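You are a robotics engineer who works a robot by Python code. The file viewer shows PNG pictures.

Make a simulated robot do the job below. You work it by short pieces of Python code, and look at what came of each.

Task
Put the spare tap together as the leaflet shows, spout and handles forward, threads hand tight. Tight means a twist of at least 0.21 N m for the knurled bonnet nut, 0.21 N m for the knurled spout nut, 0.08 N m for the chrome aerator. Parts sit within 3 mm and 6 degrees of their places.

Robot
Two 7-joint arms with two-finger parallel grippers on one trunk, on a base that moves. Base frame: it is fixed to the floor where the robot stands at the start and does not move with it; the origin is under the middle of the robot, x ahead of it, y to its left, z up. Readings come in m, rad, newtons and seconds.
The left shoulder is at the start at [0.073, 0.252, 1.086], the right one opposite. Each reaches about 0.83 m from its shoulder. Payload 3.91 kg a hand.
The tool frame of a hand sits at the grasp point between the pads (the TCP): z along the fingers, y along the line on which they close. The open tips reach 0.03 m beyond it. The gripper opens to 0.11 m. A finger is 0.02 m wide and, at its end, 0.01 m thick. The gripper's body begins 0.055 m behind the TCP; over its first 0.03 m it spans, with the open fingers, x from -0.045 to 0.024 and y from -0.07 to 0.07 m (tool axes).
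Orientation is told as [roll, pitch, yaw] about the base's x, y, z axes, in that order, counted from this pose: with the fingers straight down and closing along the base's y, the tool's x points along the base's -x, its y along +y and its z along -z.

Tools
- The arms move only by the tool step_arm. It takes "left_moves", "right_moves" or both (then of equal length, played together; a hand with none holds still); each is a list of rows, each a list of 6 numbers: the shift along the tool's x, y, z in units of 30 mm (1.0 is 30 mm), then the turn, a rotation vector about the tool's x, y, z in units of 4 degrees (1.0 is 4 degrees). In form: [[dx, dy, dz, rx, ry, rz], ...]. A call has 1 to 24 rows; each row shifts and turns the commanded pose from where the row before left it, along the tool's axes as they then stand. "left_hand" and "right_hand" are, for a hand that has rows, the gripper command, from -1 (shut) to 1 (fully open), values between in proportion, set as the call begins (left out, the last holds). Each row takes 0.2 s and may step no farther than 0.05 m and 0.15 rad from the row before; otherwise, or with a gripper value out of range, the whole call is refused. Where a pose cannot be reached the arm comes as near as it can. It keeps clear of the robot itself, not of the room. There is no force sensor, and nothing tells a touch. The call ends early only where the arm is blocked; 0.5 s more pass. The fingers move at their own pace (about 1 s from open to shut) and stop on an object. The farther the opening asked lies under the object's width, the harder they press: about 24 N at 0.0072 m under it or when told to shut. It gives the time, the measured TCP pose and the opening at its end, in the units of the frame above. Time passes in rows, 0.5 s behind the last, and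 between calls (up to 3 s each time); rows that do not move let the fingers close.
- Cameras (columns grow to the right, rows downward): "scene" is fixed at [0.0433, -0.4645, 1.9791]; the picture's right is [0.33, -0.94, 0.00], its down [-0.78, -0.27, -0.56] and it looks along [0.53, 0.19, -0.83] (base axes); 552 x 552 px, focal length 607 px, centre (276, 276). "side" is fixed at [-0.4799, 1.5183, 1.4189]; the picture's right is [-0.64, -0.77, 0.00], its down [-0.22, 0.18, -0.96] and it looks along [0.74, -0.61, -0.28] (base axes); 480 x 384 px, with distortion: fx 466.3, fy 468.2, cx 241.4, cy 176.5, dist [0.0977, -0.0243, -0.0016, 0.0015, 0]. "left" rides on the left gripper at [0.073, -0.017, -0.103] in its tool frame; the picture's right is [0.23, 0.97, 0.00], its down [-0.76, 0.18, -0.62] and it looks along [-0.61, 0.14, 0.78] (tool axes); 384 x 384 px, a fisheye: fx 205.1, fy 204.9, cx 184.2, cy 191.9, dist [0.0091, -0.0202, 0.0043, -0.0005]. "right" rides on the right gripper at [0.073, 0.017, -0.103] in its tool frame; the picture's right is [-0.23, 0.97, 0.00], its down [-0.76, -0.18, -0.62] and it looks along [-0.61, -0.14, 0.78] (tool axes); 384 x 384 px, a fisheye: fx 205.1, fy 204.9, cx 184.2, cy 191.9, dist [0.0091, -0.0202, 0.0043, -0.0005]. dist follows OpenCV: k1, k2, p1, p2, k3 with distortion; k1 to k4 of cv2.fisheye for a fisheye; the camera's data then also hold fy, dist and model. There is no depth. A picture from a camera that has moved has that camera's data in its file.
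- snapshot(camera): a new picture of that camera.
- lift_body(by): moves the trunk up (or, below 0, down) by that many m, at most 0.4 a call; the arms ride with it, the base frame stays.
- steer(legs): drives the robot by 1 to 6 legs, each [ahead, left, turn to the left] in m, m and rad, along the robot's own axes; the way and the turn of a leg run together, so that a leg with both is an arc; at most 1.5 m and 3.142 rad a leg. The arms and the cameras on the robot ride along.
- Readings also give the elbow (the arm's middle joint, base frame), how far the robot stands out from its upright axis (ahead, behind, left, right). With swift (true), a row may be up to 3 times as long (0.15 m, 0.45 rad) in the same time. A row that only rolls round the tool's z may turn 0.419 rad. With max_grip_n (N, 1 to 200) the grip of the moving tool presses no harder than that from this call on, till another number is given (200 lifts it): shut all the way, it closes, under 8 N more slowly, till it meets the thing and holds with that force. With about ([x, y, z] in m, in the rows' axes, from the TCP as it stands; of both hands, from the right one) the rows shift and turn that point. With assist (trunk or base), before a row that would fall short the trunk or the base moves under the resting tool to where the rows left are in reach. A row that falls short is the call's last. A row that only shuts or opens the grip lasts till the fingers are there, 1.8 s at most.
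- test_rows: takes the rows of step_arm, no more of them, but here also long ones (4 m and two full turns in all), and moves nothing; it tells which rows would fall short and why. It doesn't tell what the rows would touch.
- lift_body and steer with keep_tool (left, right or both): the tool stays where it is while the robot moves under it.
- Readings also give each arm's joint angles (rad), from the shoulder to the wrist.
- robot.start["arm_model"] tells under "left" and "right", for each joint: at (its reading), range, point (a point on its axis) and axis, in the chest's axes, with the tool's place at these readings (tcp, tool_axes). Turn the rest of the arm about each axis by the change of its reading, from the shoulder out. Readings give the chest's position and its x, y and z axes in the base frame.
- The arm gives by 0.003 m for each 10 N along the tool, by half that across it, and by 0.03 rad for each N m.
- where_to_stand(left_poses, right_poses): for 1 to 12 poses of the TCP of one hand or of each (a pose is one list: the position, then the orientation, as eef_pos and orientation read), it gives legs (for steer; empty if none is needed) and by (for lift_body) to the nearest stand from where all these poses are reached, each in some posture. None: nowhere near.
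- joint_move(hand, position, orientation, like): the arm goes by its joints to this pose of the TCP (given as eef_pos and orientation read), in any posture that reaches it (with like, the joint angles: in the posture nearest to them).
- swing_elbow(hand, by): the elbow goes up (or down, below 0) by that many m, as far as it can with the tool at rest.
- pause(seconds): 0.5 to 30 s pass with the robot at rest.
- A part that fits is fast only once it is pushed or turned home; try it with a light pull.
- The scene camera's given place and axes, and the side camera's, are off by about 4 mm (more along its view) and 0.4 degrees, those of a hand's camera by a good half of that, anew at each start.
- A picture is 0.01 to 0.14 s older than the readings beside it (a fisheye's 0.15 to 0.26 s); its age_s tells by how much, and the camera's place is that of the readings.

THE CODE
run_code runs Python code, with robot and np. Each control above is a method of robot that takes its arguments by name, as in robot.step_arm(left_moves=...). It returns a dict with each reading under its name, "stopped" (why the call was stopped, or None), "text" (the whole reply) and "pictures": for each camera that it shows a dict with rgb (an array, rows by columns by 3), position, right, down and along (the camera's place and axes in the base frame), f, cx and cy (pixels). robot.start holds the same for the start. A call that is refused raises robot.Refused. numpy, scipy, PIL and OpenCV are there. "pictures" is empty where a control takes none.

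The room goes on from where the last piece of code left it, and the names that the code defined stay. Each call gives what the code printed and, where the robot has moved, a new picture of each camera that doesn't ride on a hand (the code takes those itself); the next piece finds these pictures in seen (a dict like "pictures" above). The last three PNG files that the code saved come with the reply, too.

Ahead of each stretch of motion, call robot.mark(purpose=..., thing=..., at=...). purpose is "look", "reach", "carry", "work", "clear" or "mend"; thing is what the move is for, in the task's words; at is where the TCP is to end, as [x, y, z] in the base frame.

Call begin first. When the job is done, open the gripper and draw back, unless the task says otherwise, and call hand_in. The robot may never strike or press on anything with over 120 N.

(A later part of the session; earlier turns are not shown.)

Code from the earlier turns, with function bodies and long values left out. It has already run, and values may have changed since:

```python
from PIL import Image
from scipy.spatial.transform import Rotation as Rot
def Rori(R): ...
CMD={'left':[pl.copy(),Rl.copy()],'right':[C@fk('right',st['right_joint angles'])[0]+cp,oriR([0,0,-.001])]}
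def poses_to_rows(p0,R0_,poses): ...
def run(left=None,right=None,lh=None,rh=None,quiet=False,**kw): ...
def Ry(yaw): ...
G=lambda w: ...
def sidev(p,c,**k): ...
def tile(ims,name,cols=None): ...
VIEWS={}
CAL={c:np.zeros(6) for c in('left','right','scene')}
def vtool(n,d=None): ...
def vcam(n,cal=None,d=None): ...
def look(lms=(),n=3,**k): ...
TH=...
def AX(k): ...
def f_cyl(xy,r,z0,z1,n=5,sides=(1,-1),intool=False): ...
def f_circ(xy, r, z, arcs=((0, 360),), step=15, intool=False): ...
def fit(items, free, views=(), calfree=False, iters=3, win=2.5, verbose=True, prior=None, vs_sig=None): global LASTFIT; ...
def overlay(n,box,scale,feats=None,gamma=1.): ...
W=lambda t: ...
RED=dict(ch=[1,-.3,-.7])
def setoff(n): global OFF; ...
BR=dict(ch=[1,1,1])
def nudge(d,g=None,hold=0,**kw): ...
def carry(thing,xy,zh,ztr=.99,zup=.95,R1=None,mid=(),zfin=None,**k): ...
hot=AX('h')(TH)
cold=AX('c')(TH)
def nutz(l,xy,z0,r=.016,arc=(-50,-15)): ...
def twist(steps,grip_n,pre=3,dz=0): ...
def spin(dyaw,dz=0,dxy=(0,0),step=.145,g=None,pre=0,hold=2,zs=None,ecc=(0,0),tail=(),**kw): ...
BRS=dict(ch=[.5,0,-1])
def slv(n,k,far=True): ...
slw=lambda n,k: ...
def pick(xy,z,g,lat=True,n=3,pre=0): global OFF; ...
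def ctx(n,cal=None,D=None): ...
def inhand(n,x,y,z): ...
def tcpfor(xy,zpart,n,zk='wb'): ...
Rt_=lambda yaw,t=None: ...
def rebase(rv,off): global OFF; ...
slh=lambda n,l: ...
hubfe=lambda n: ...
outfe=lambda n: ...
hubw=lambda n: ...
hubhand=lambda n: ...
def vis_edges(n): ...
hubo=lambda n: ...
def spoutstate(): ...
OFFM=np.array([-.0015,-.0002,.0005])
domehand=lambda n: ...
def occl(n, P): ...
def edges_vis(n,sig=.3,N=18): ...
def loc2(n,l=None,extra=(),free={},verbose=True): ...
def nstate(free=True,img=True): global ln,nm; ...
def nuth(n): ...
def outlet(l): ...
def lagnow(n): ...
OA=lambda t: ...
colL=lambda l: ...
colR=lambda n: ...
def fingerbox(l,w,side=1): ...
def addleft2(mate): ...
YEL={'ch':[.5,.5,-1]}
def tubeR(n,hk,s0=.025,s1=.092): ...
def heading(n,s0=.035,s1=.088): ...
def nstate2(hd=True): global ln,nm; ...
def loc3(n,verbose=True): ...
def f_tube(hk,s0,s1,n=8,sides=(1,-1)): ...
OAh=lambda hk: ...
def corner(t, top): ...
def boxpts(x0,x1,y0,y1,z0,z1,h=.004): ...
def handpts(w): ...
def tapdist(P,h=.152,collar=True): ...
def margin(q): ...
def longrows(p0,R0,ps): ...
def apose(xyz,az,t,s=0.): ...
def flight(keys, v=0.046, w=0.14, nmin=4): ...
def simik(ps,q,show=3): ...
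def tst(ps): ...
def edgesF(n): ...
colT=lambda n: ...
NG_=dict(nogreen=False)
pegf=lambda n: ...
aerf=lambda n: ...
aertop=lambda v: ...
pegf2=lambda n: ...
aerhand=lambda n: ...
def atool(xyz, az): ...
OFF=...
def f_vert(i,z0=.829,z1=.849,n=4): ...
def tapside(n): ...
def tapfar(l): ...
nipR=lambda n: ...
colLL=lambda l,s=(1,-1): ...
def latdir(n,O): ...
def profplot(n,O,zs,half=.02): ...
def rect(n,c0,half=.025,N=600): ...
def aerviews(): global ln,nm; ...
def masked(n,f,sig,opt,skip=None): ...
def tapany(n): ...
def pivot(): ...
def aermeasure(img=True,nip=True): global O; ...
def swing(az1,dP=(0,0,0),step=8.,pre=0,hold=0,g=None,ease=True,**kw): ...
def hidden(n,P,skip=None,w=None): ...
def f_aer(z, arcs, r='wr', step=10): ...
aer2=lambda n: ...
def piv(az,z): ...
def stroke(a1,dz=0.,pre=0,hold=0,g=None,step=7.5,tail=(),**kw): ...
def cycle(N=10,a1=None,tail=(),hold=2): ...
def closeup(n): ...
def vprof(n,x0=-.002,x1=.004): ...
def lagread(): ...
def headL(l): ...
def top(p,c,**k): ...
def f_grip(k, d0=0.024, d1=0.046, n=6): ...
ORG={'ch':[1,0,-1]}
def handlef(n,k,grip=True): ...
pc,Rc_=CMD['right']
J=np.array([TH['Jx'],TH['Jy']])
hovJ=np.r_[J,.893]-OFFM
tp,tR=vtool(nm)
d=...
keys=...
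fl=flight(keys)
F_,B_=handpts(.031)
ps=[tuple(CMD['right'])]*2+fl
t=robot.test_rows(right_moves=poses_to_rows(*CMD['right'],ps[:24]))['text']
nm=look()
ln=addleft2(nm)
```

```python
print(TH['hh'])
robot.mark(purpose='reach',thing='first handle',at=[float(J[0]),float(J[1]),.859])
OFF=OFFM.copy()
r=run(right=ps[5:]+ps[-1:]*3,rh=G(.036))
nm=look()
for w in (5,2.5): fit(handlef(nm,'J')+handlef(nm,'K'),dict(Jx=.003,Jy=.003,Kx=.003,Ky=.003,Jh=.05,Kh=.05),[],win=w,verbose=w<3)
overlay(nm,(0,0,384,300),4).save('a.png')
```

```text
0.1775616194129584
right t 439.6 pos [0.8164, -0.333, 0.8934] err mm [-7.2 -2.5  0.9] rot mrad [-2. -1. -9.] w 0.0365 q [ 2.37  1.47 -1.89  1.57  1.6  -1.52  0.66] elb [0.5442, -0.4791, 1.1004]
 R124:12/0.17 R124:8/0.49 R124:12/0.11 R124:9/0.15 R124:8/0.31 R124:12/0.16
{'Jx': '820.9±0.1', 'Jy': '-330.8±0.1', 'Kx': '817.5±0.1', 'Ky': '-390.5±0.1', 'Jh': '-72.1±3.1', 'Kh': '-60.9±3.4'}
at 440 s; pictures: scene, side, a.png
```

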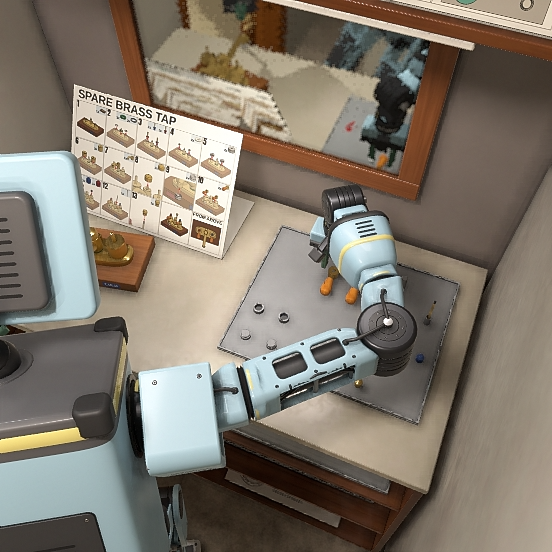

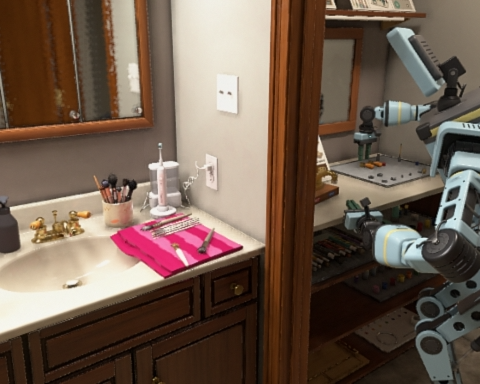

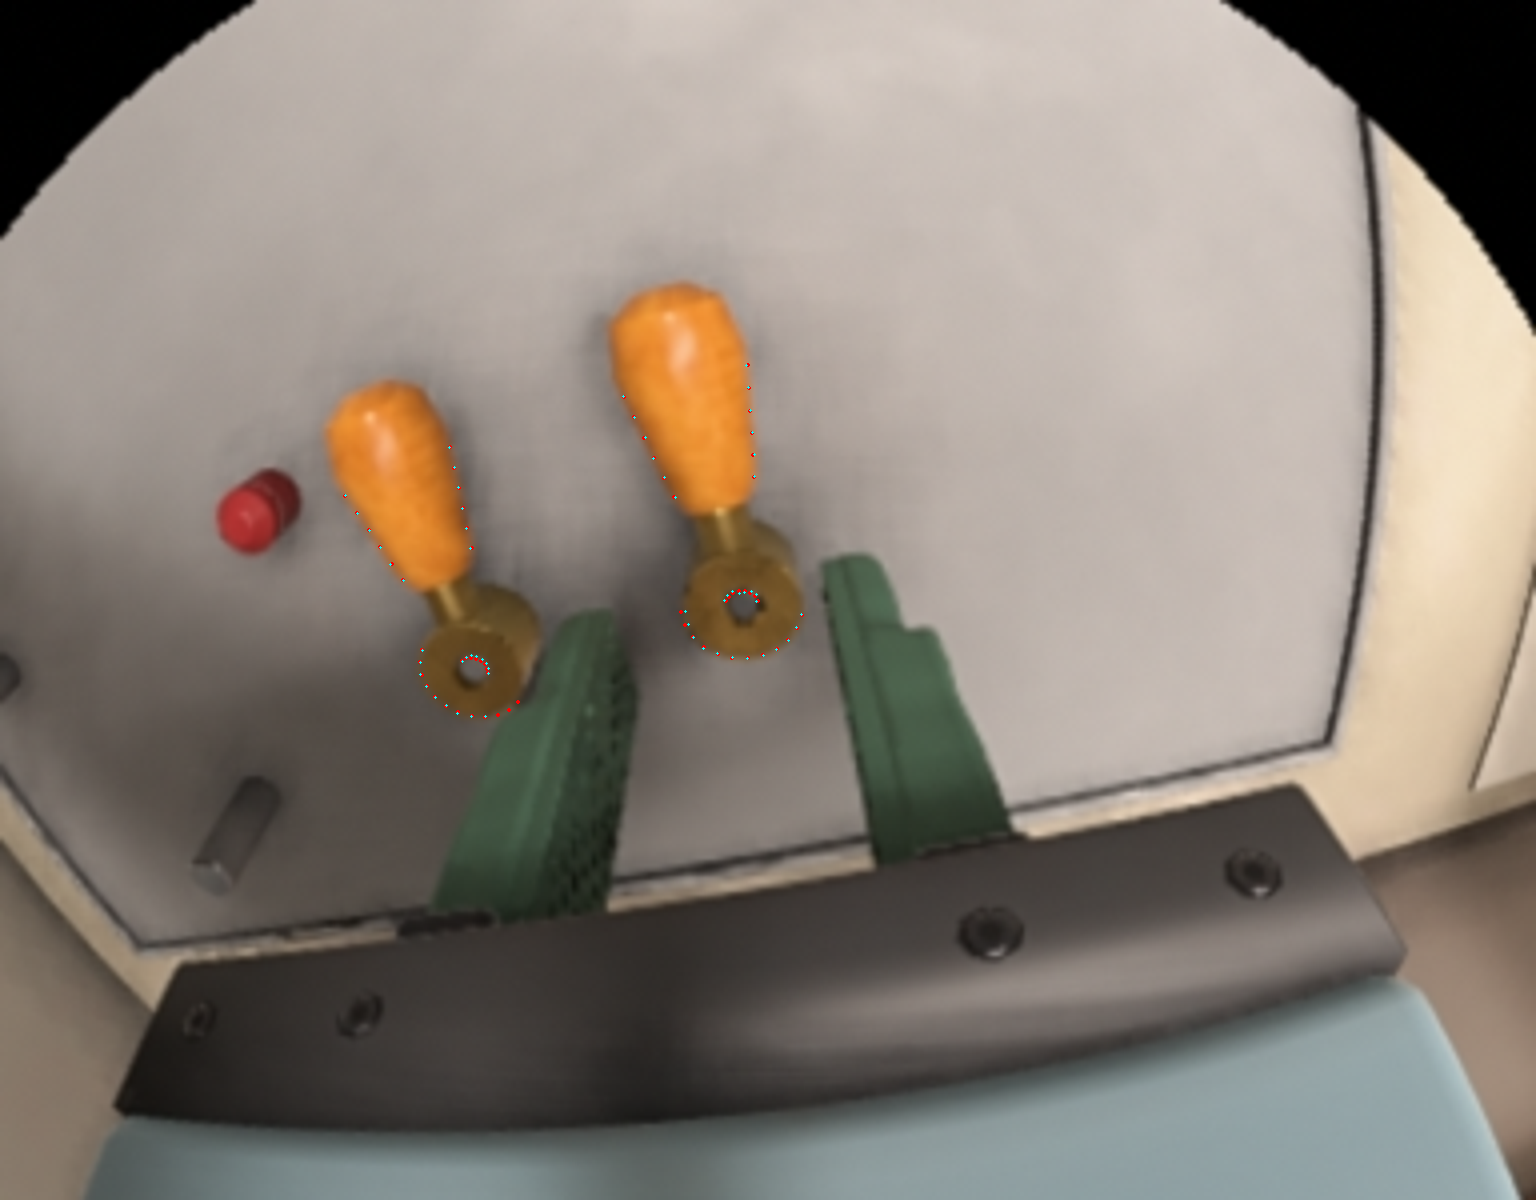

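```python
rebase([-.001,-.001,-.009],[-.0055,-.002,0.])
setoff(nm);print(OFF,vtool(nm)[0],Rori(vtool(nm)[1]))
nJ=nm
ims=[top(vcam(nm),[TH['Jx'],TH['Jy'],TH['jz']],half=.015,N=500,grid=.005,gamma=.7),top(vcam(nm),[TH['Kx'],TH['Ky'],TH['jz']],half=.015,N=500,gamma=.7),top(vcam('R94'),[*hot,.9402],half=.015,N=500),
sidev(vcam(nm),[TH['Kx'],TH['Ky'],.838],half=.02,N=500,gamma=.7),sidev(vcam(nm),[.769,-.427,.838],half=.02,N=500,gamma=.7),sidev(vcam('R123'),[*cold,.925],half=.02,N=500)]
tile(ims,'a.png',3)
```

```text
[-0.0067 -0.0021 -0.0003] [ 0.8169 -0.3326  0.8922] [-0.0019 -0.0005 -0.07  ]
at 440 s; pictures: a.png
```

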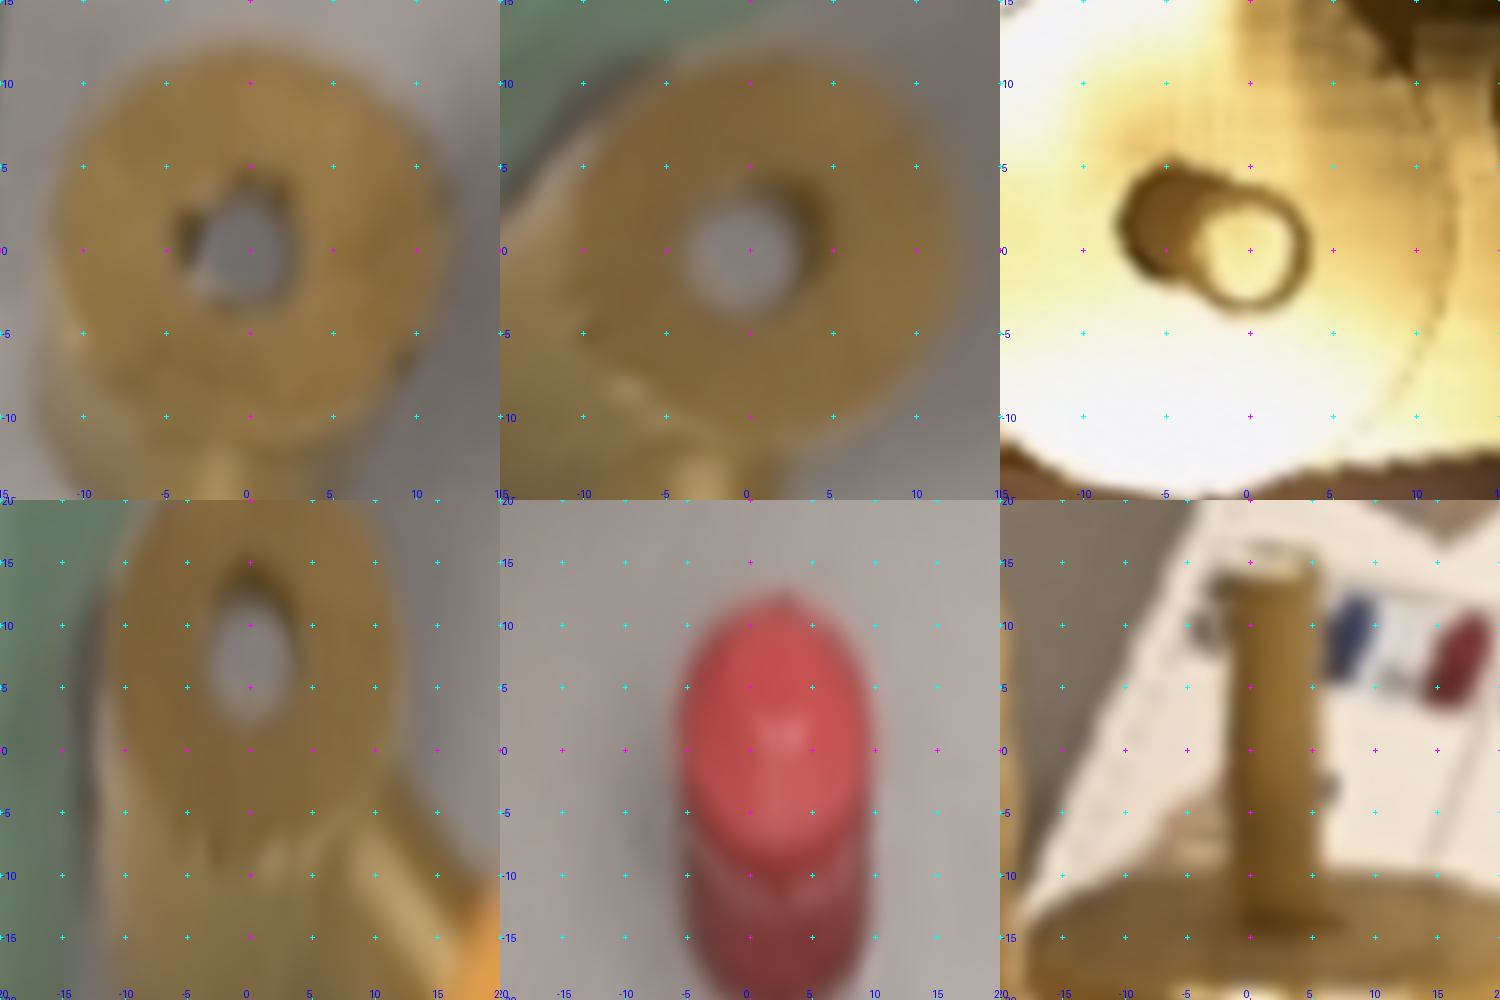

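```python
VIEWS[nm]['p']['cmd']=[CMD['right'][0].copy(),CMD['right'][1].copy()]
J=np.array([TH['Jx'],TH['Jy']]);K=np.array([TH['Kx'],TH['Ky']])
r=pick(J+[.0003,0],.8595,None,n=3)
nm=look()
fit(handlef(nm,'J'),dict(Jx=.003,Jy=.003,Jh=.05),[],win=3)
tp,tR=vtool(nm);print(tp,'hub in tool',tR.T@(np.r_[TH['Jx'],TH['Jy'],TH['jz']]-tp))
overlay(nm,(80,20,300,240),4).save('a.png')
```

```text
right t 440.9 pos [0.8221, -0.3318, 0.8587] err mm [-0.3 -1.1 -0.2] rot mrad [-1.  0.  0.] w 0.0365 q [ 2.3   1.44 -1.91  1.54  1.6  -1.42  0.65] elb [0.5515, -0.4746, 1.0944]
 R125:12/0.22 R125:8/0.60 R125:12/0.14
{'Jx': '822.1±0.1', 'Jy': '-331.2±0.1', 'Jh': '-64.3±2.7'}
[ 0.8231 -0.3318  0.8582] hub in tool [0.0011 0.0006 0.0121]
at 441 s; pictures: scene, side, a.png
```

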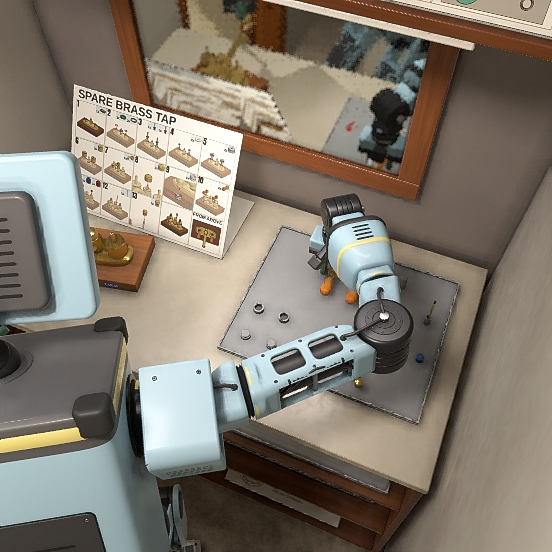

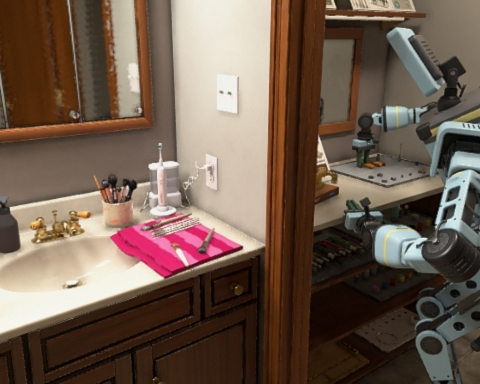

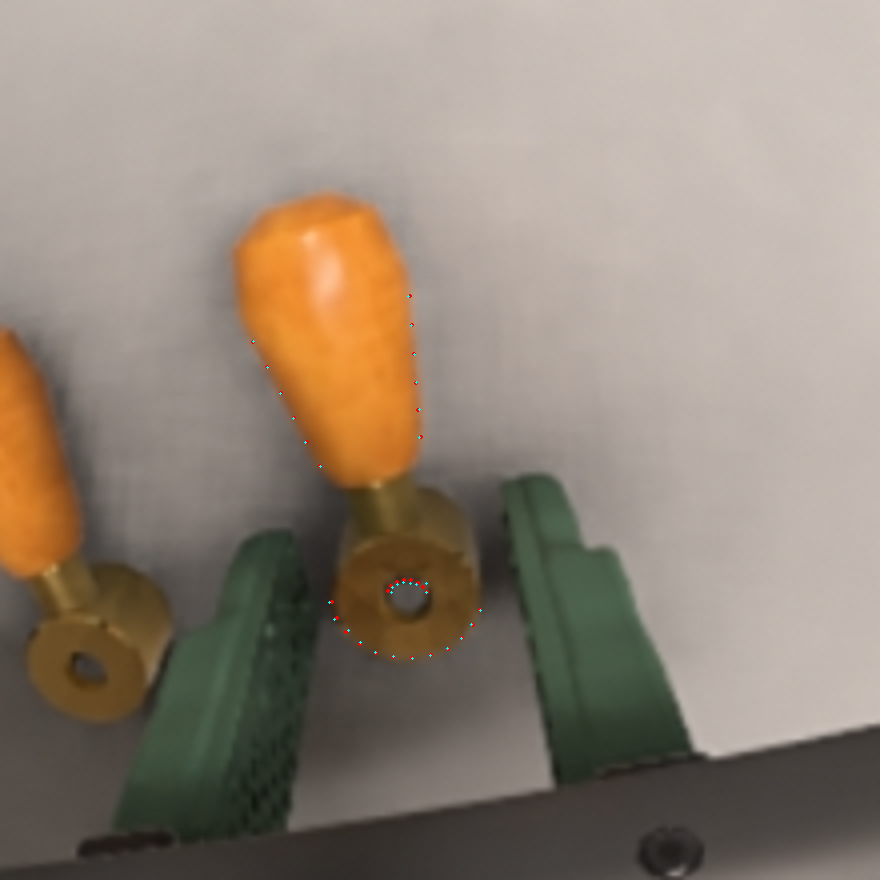

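```python
r=nudge([0,0,0],g=-1,hold=2,max_grip_n=22)
nm=look();nGJ=nm
def f_gripT(d0=.024,d1=.046,n=6):
    # orange grip in the tool frame: heading 'wh_' about tool z, droop 'wd_'
    def f(t,cam,tool):
        u=np.array([np.cos(t['wh_']),np.sin(t['wh_']),t['wd_']]);d=np.linspace(d0,d1,n)[:,None];Pc=np.array([t['wx'],t['wy'],t['wt']+.006])+d*u;o=tool[1].T@(cam-tool[0])
        r=t['g0']+(t['g1']-t['g0'])*(d-.024)/.022;v=o-Pc;v-=(v@u)[:,None]*u;Lv=np.linalg.norm(v,axis=1)[:,None];v/=Lv;nn=np.cross(u,v);kk=r/Lv
        Pn=np.vstack([Pc+r*(kk*v+s*np.sqrt(1-kk*kk)*nn) for s in (1,-1)]);return Pn@tool[1].T+tool[0],np.tile(tool[1]@u,(2*n,1))
    return f
print(BR,BRS,RED,YEL,ORG,NG_)
TH.update(wx=.0011,wy=0,wr=.012,wi=.0043,wt=.0121,wb=.0307,wh_=0.,wd_=0.)
hanhand=lambda n:[(n,f_circ(W,'wr','wt',[(135,225)],intool=True),.2,BRS),(n,f_gripT(),.3,ORG)]
fit(hanhand(nm),dict(wx=.002,wy=.001,wh_=.05),[],win=3)
o1=overlay(nm,(120,50,240,200),6);o2=overlay(nm,(120,50,240,200),6,feats=[f_circ(W,'wr','wt',intool=True),f_circ(W,'wi','wt',step=30,intool=True)],gamma=.7)
tile([o1,o2],'a.png')
```

```text
right t 442.1 pos [0.8222, -0.3317, 0.8587] err mm [-0.2 -1.  -0.2] rot mrad [-1.  0.  0.] w 0.0232 q [ 2.3   1.44 -1.91  1.54  1.6  -1.42  0.65] elb [0.5515, -0.4746, 1.0944]
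{'ch': [1, 1, 1]} {'ch': [0.5, 0, -1]} {'ch': [1, -0.3, -0.7]} {'ch': [0.5, 0.5, -1]} {'ch': [1, 0, -1]} {'nogreen': False}
 R126:7/0.22 R126:12/0.11
{'wx': '0.8±0.1', 'wy': '-0.2±0.2', 'wh_': '6.1±4.6'}
at 442 s; pictures: scene, side, a.png
```

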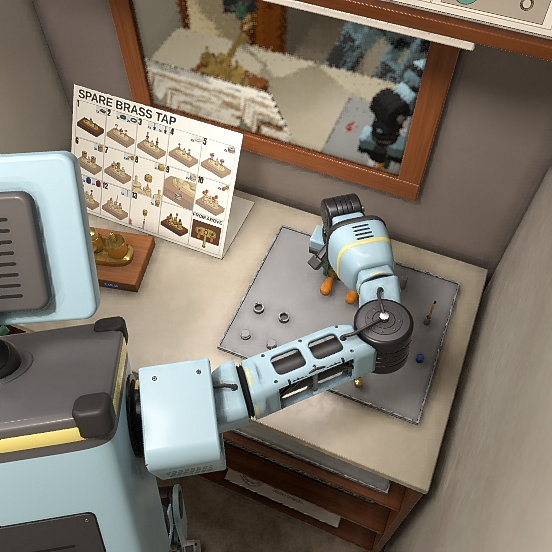

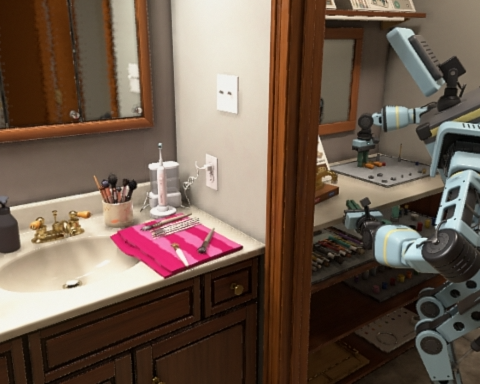

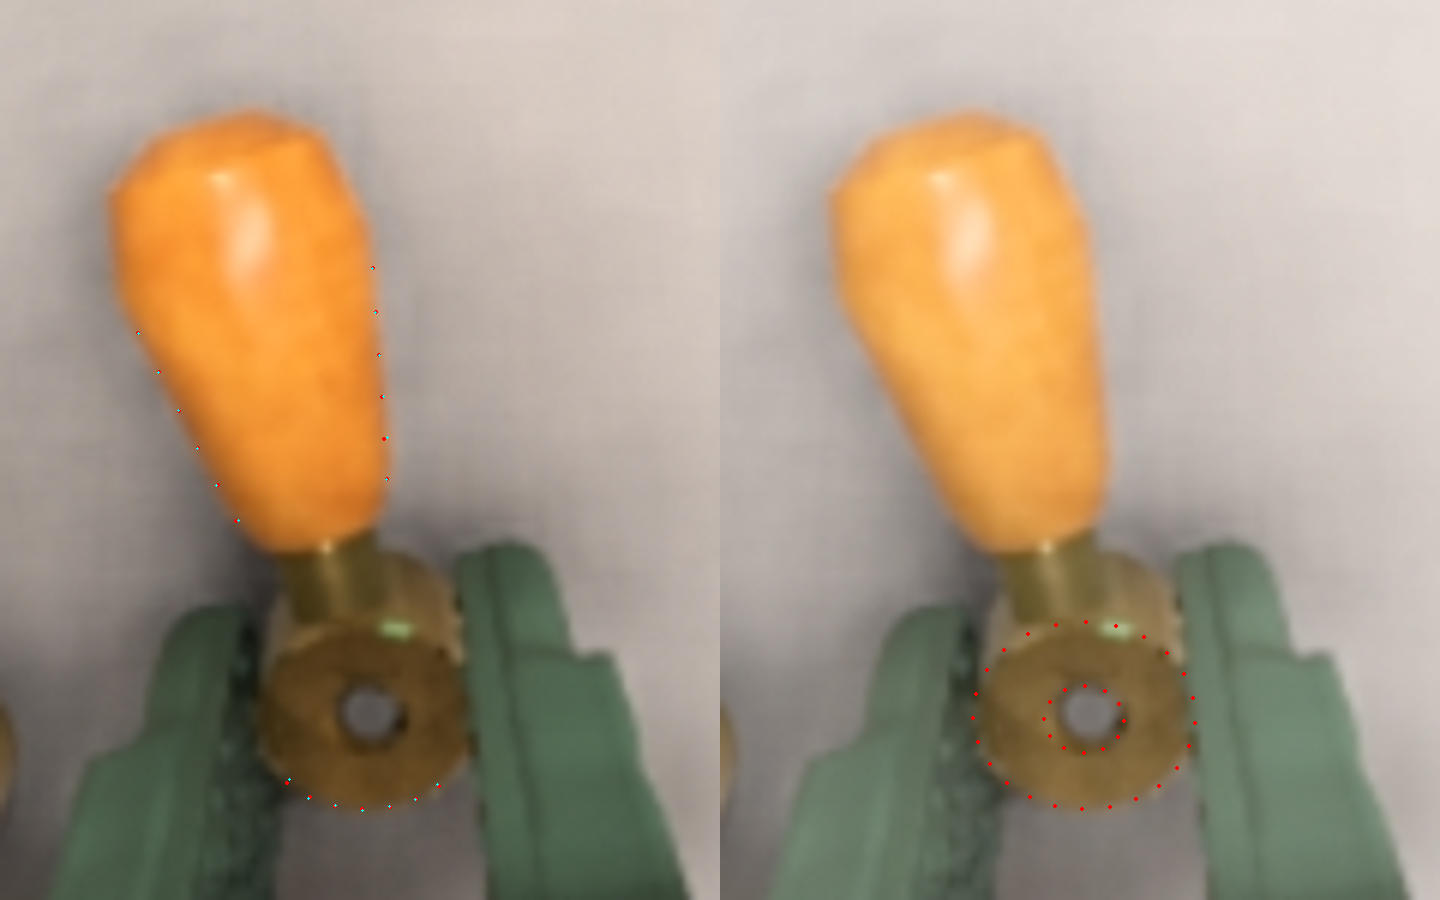

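```python
YH=.157;RH=Ry(YH)
tH=np.r_[hot,0]-RH@[TH['wx'],TH['wy'],0]
OFFT=np.array([-.0005,-.0002,.0003])
r=carry('first handle',tH[:2],.978,ztr=1.005,zup=.95,R1=RH,mid=[[.765,-.12,1.005]],zfin=.9415,hold=3,rspan=(.15,.85))
nm=look();ln=addleft2(nm)
tile([Image.fromarray(VIEWS[nm]['p']['rgb']).crop((30,0,350,250)).resize((1152,900),Image.LANCZOS),Image.fromarray(VIEWS[ln]['p']['rgb']).crop((80,40,208,140)).resize((1152,900),Image.LANCZOS)],'a.png')
```

```text
right t 446.4 pos [0.6831, 0.2409, 0.9778] err mm [ 2.5 -1.9  0.1] rot mrad [-1. -3.  1.] w 0.0232 q [ 2.31  0.08 -1.7   1.07  1.81 -1.58  1.31] elb [0.6217, -0.062, 1.1567]
at 446 s; pictures: scene, side
```

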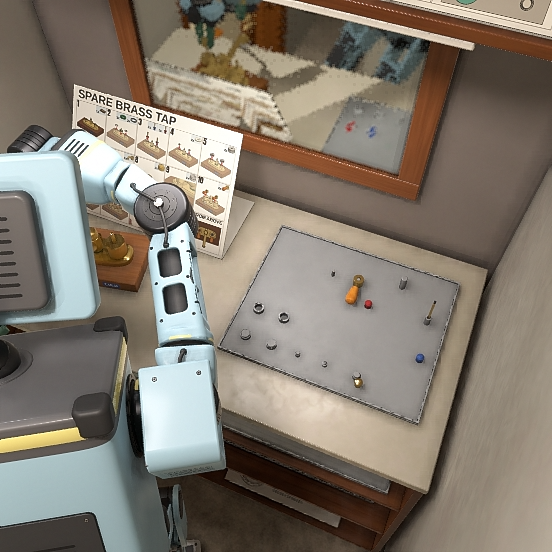

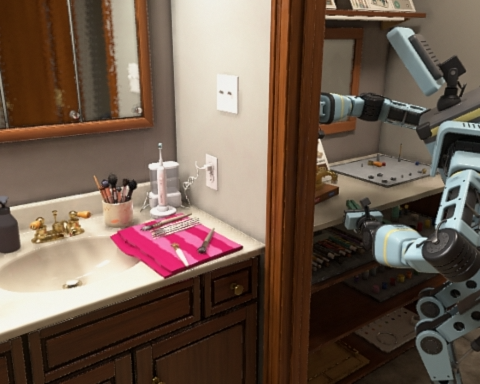

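```python
fit(hanhand(nm),dict(wx=.002,wy=.001,wh_=.05),[],win=3)
o_occl=occl
def occlH(n,P):
    if o_occl(n,P): return True
    if not INH[0]: return False
    o=vcam(n)['position'];tp,tR=vtool(n);t=np.linspace(.05,.97,120)[:,None];L_=(o+(np.array(P)-o)*t-tp)@tR
    return bool(((L_[:,0]>-.014)&(L_[:,0]<.064)&(np.hypot(L_[:,1],L_[:,2]-.02)<.0145)).any())
INH=[True];occl=occlH
def vis(n,f,sig=.3,o={},own=None):
    c_,tl=ctx(n,CAL,{}) if False else (vcam(n),vtool(n))
    P,T=f(TH,c_['position'],tl);k=np.array([not occl(n,p+(c_['position']-p)/np.linalg.norm(c_['position']-p)*(own or 0)) for p in P])
    return [(n,(lambda f,k:lambda t,c,tl:tuple(a[k] for a in f(t,c,tl)))(f,k),sig,o)] if k.sum()>1 else []
VIEWS[nm]['loose']=[.002]*3+[.002]*3
for w in (5,2.5): fit(edges_vis(nm),{},[nm],win=w,verbose=w<3)
tp,tR=vtool(nm);print(tp,Rori(tR),'hub bottom',inhand(nm,TH['wx'],TH['wy'],TH['wb']),'hot',hot)
o1=overlay(nm,(30,0,350,250),3)
o2=overlay(nm,(30,0,350,250),3,feats=[f_circ(AX('h'),'ur',.9105),f_circ(AX('c'),'ur',.9105),f_circ(AX('c'),'sr2',.9402,step=45),f_circ(AX('h'),'sr2',.9402,step=45)])
tile([o1,o2],'a.png')
Image.fromarray(VIEWS[ln]['p']['rgb']).crop((80,40,208,140)).resize((1152,900),Image.LANCZOS).save('b.png')
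```

```text
R127:7/0.29 R127:12/0.24
{'wx': '0.7±0.1', 'wy': '-0.0±0.2', 'wh_': '-3.0±4.6'}
 R127:12/0.16 R127:18/0.10 R127:2/0.24 R127:11/0.13
{}
R127 [-1.4  0.9  0.9  0.4  0.3  1.2]
[0.6818 0.2418 0.9776] [ 0.0006 -0.0018  0.1586] hub bottom [0.6811 0.2417 0.9469] hot [0.6794 0.2423]
at 446 s; pictures: a.png, b.png
```

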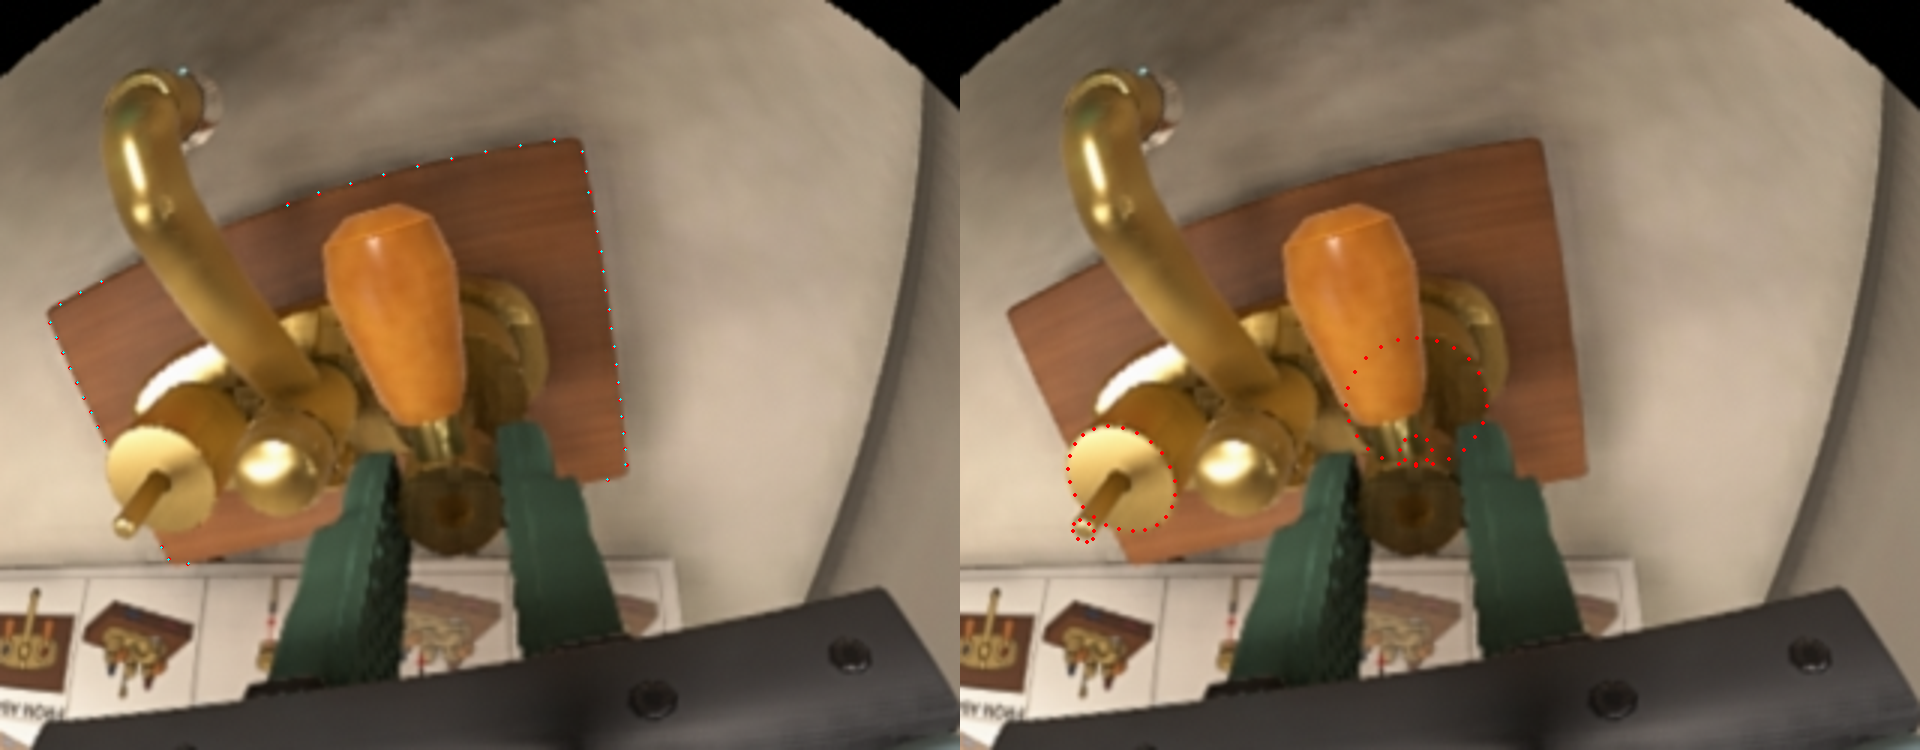

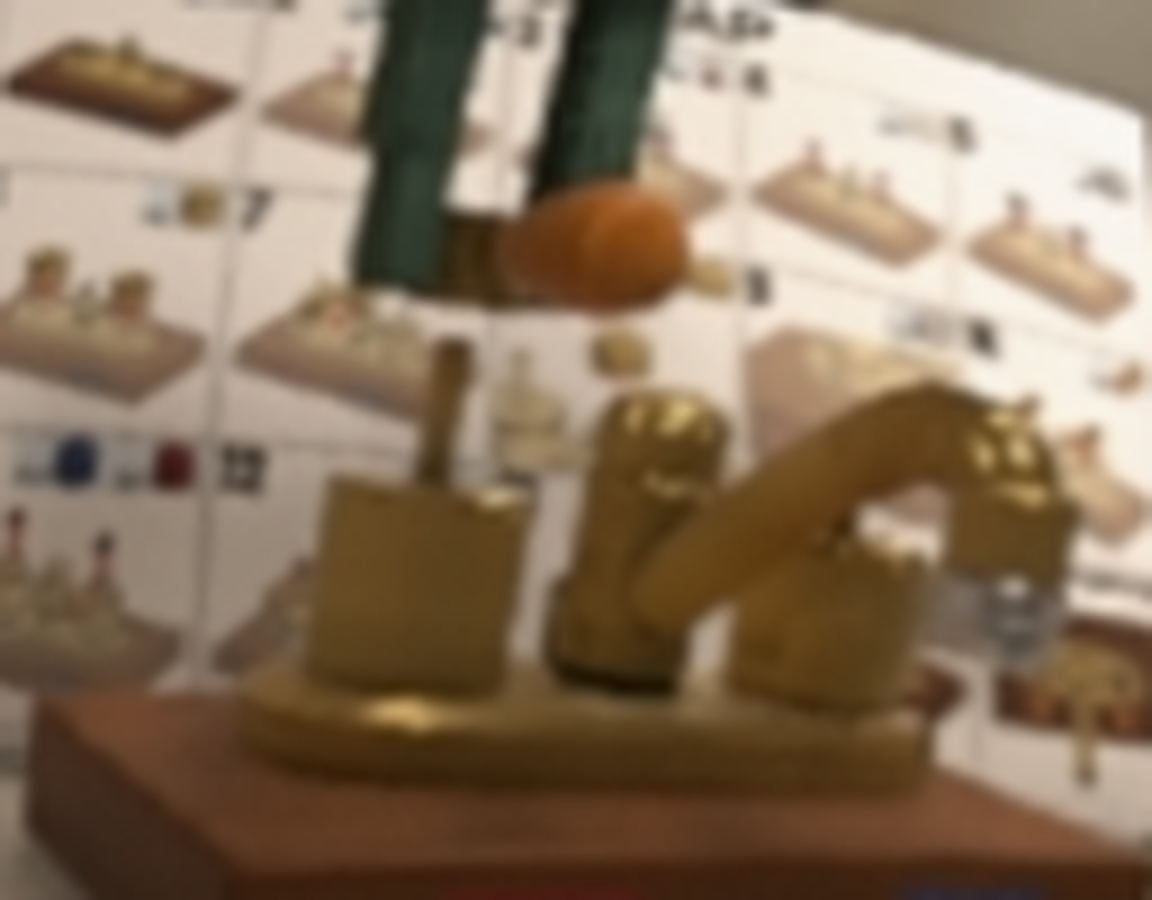

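```python
ex_=[(nm,f_circ(AX('c'),'ur',.9105,[(-70,70),(100,160),(200,260)]),.3,{}),(nm,f_cyl(AX('c'),'sr2',.92,.936,n=4),.3,{})]
fit(edges_vis(nm)+ex_,{},[nm]);tp,tR=vtool(nm);print(tp,Rori(tR),'hub bottom',inhand(nm,TH['wx'],TH['wy'],TH['wb']),'hot',hot)
o1=overlay(nm,(30,0,250,200),4)
TH['ahh']=.0197;TH['hh']=.155;print('heading',heading(nm));o2=overlay(nm,(30,0,250,200),4)
tile([o1,o2],'a.png')
# droop of the handle in the hand: end of the grip before and after lifting
tile([Image.fromarray(VIEWS[n]['p']['rgb']).crop((120,50,240,200)).resize((720,900),Image.BICUBIC) for n in (nGJ,nm)],'b.png')
```

```text
R127:12/0.19 R127:18/0.11 R127:2/0.32 R127:11/0.16 R127:20/0.19 R127:8/0.13
{}
R127 [-1.2  1.3  0.4 -2.   1.1  1.7]
[0.6819 0.2422 0.9772] [-0.0017 -0.0005  0.1591] hub bottom [0.6812 0.242  0.9465] hot [0.6794 0.2423]
heading 0.1579
at 446 s; pictures: a.png, b.png
```

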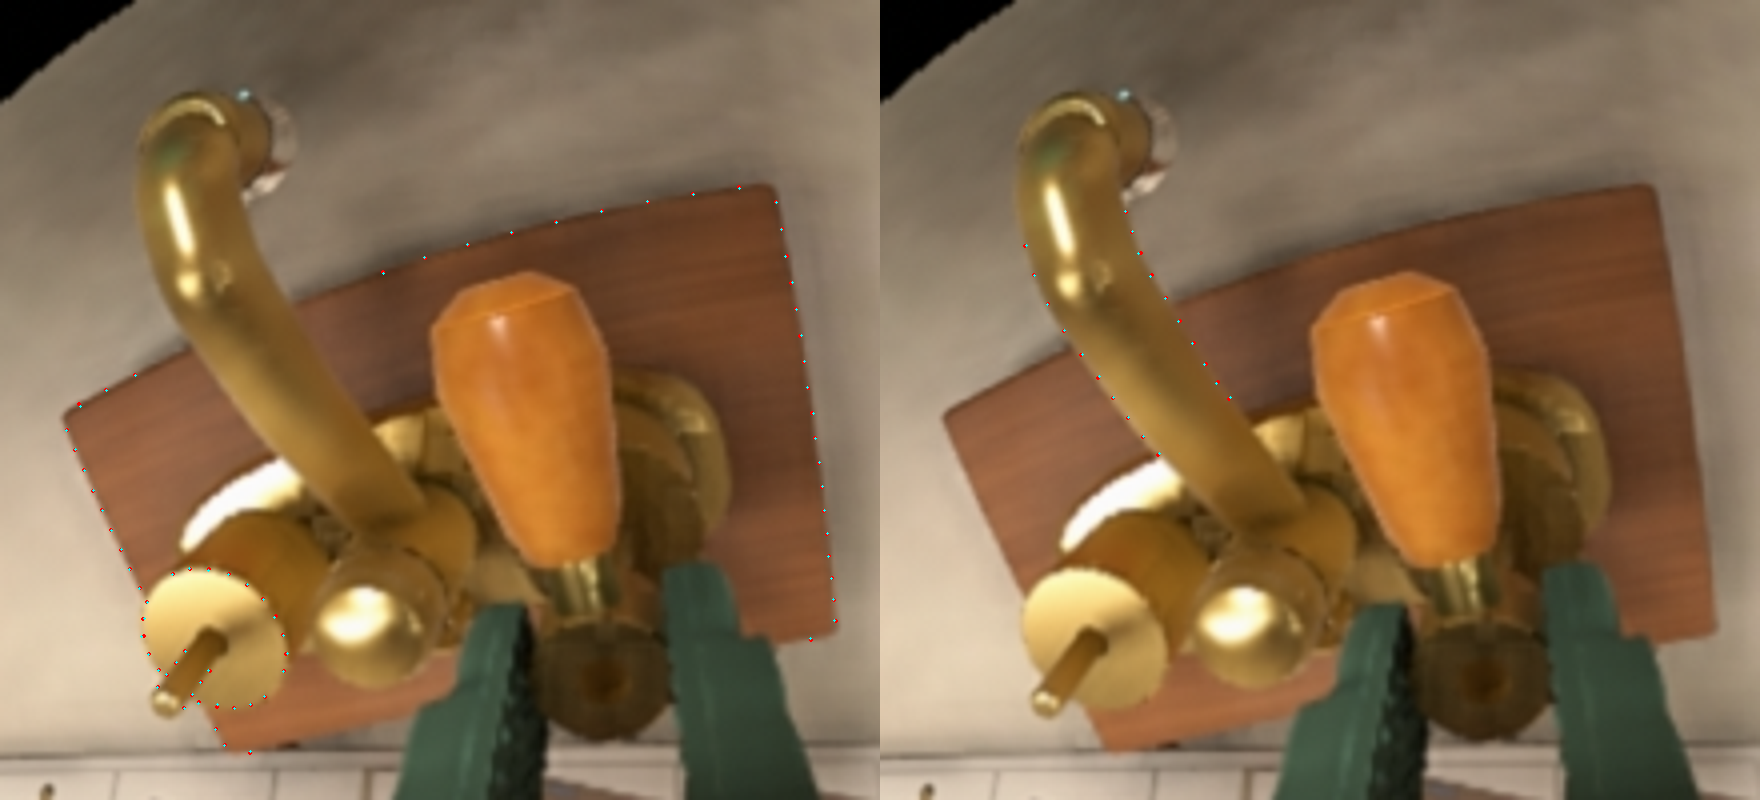

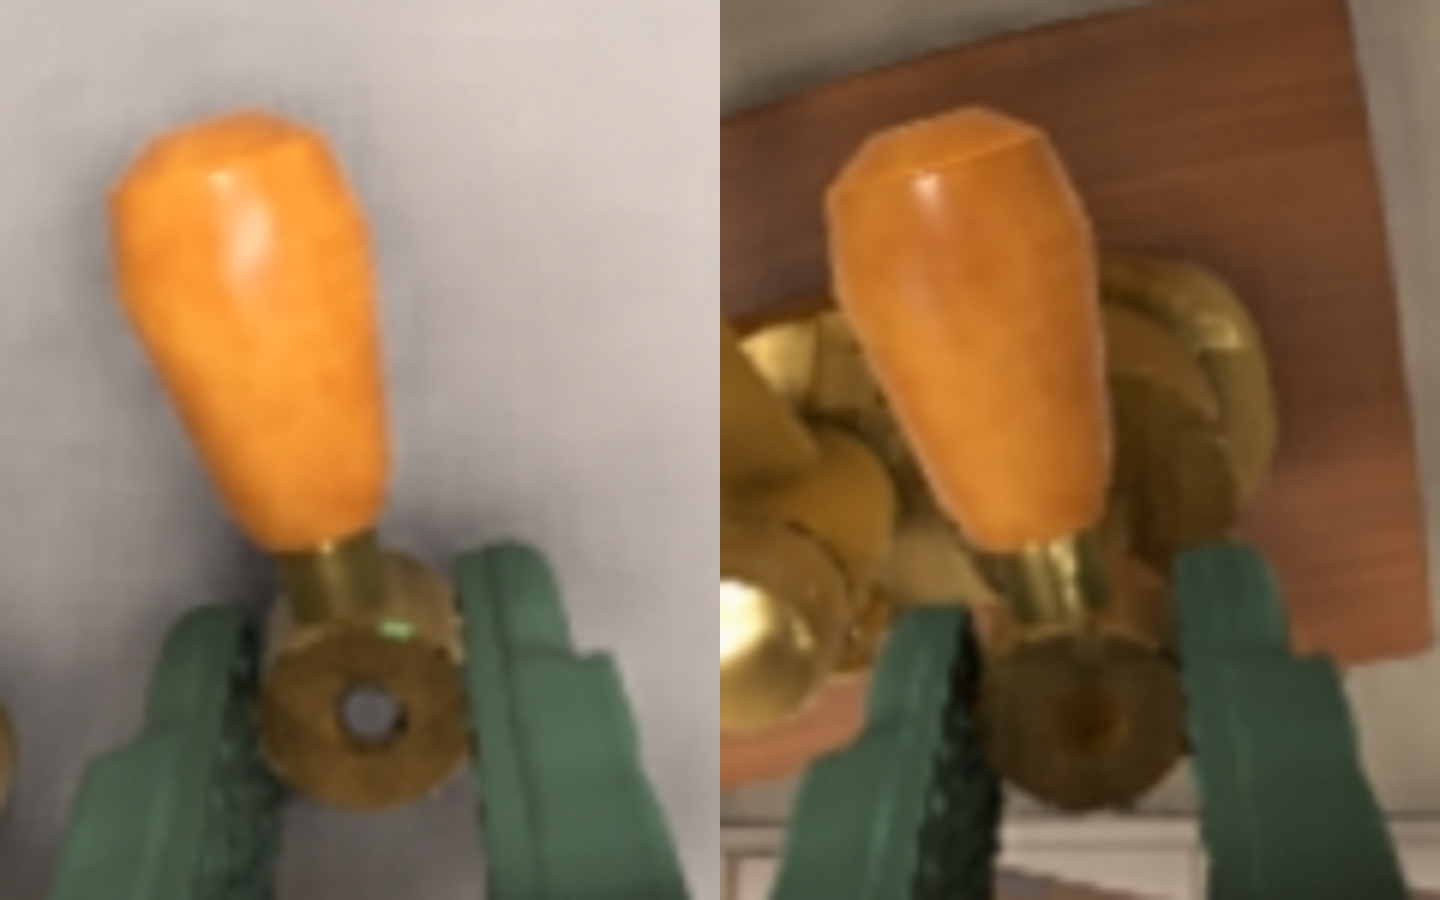

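```python
setoff(nm);print(OFF)
RH=Rot.from_rotvec([.001,.001,-.007]).as_matrix()@CMD['right'][1]
tg=tcpfor(hot,.9402,nm);print(tg)
ps=[(tg+[0,0,h]-OFF,RH) for h in (.0045,.0025,.001,-.0005,-.002,-.004,-.006)];r=run(right=ps+ps[-1:]*2)
nm=look();ln=addleft2(nm)
def locH(n,other='c',verbose=True):
    VIEWS[n]['loose']=[.002]*3+[.002]*3
    ex_=vis(n,f_circ(AX(other),'ur',.9105,[(-70,70),(100,160),(200,260)]),own=.04)
    for w in (4,2.5): fit(edges_vis(n)+ex_,{},[n],win=w,verbose=verbose and w<3)
    tp,tR=vtool(n);hb=inhand(n,TH['wx'],TH['wy'],TH['wb']);print(n,'tool',np.round(tp,4),np.round(Rori(tR),4),'part bottom',np.round(hb,4),'true-cmd',np.round((tp-CMD['right'][0])*1000,1));return tp,tR
fit(hanhand(nm),dict(wx=.002,wy=.001,wh_=.05),[],win=3);locH(nm)
tile([overlay(nm,(30,0,270,200),4),Image.fromarray(VIEWS[ln]['p']['rgb']).crop((100,55,196,135)).resize((960,800),Image.LANCZOS)],'a.png')
```

```text
[ 0.0013 -0.0006 -0.0005]
[0.6801 0.2424 0.9709]
right t 448.6 pos [0.68, 0.2417, 0.9651] err mm [ 1.2 -1.4 -0.3] rot mrad [-2.  4. -2.] w 0.0232 q [ 2.29  0.08 -1.7   1.07  1.8  -1.56  1.32] elb [0.6216, -0.0607, 1.1535]
 R128:7/0.18 R128:12/0.40
{'wx': '0.7±0.1', 'wy': '-0.1±0.1', 'wh_': '1.9±4.1'}
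 R128:11/0.14 R128:18/0.12 R128:11/0.13 R128:11/0.15
{}
R128 [ 0.2  0.9  0.6 -2.2 -0.8  1.3]
R128 tool [0.6801 0.243  0.965 ] [-0.0028  0.005   0.1495] part bottom [0.6792 0.2427 0.9343] true-cmd [ 1.3 -0.1 -0.4]
at 449 s; pictures: scene, side, a.png
```

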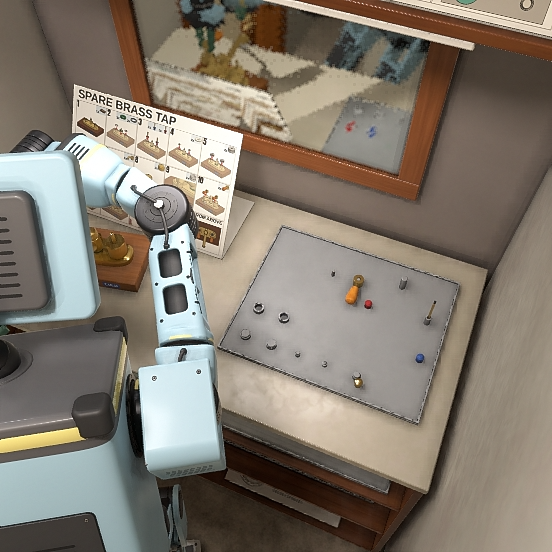

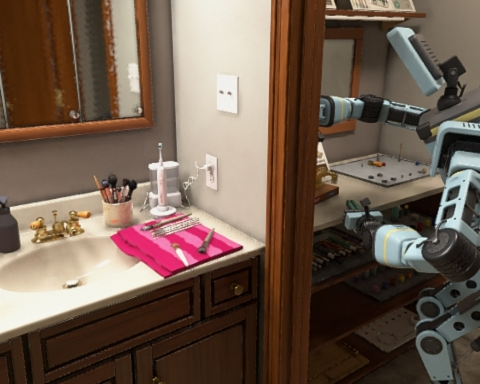

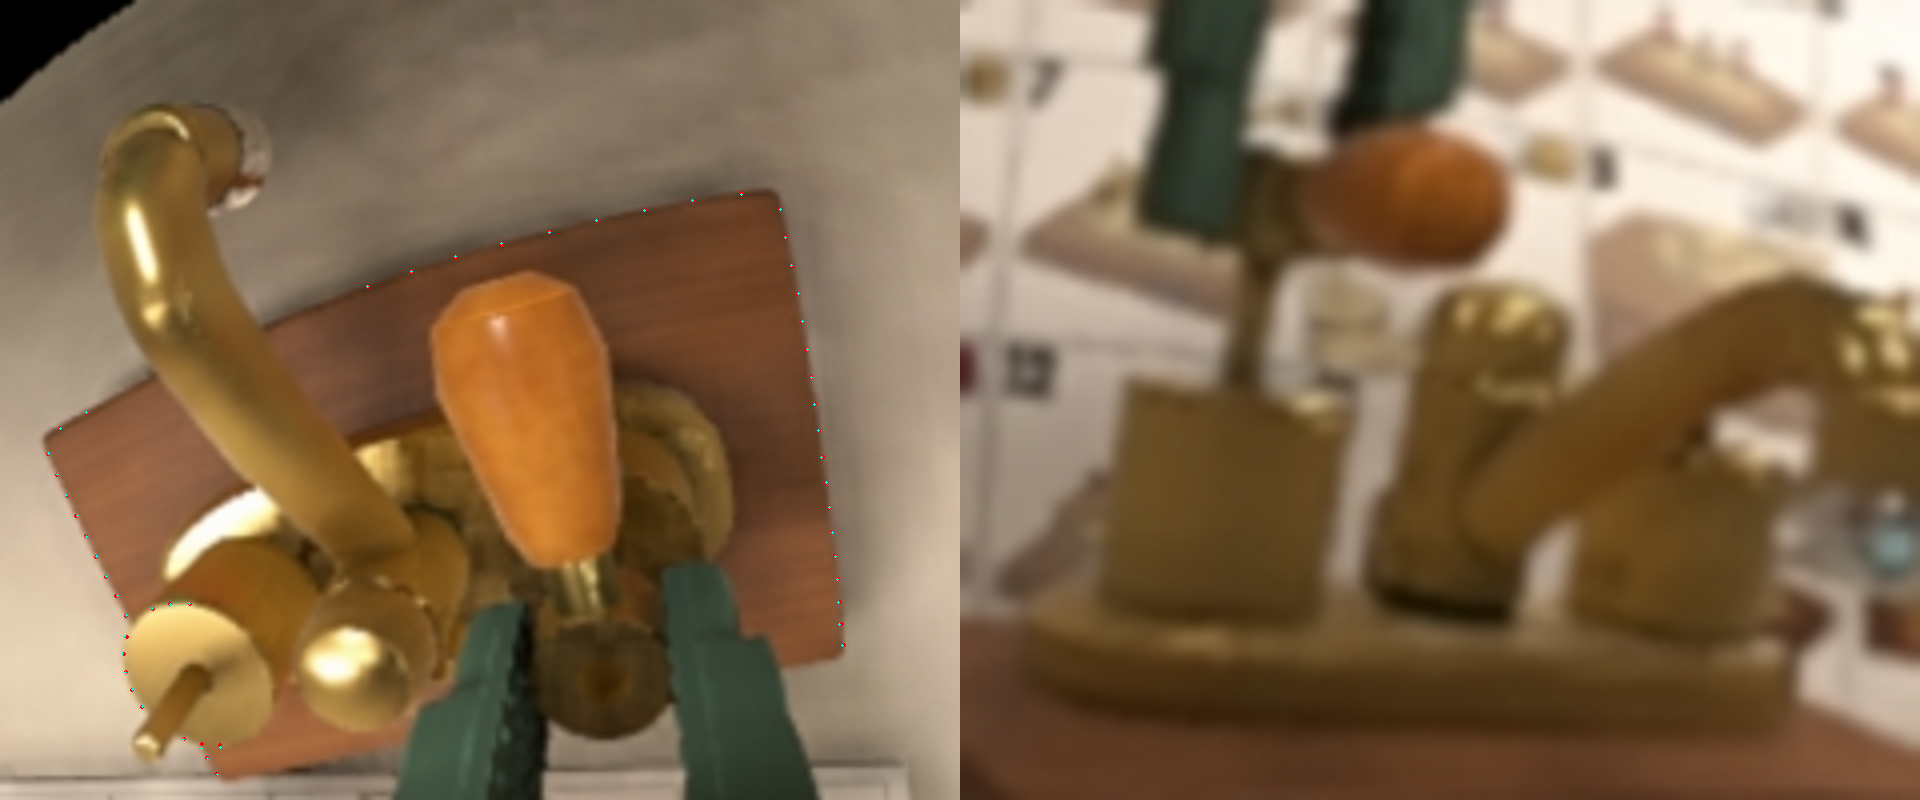

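```python
zc=CMD['right'][0].copy();RH=Rot.from_rotvec([.001,-.002,.002]).as_matrix()@RH
ps=[(zc-[0,0,h],RH) for h in (.004,.010,.016,.020,.0225,.0238)];r=run(right=ps+ps[-1:]*2)
nm=look();ln=addleft2(nm)
fit(hanhand(nm),dict(wx=.002,wy=.001,wh_=.05),[],win=3);locH(nm)
tile([overlay(nm,(30,0,270,200),4),Image.fromarray(VIEWS[ln]['p']['rgb']).crop((100,55,196,135)).resize((960,800),Image.LANCZOS)],'a.png')
```

```text
right t 450.3 pos [0.6811, 0.2423, 0.9429] err mm [ 2.3 -0.8  1.3] rot mrad [-0.  2. -3.] w 0.0232 q [ 2.26  0.09 -1.74  1.09  1.78 -1.51  1.33] elb [0.6267, -0.0615, 1.1443]
 R129:6/0.24 R129:12/0.27
{'wx': '1.3±0.1', 'wy': '-0.2±0.1', 'wh_': '1.7±4.4'}
 R129:10/0.11 R129:18/0.14 R129:9/0.18 R129:8/0.25
{}
R129 [-1.6  0.3 -0.3 -3.2  0.3  1.8]
R129 tool [0.6796 0.2428 0.942 ] [-0.0004  0.0022  0.1516] part bottom [0.6782 0.2424 0.9113] true-cmd [ 0.8 -0.3  0.4]
at 450 s; pictures: scene, side, a.png
```

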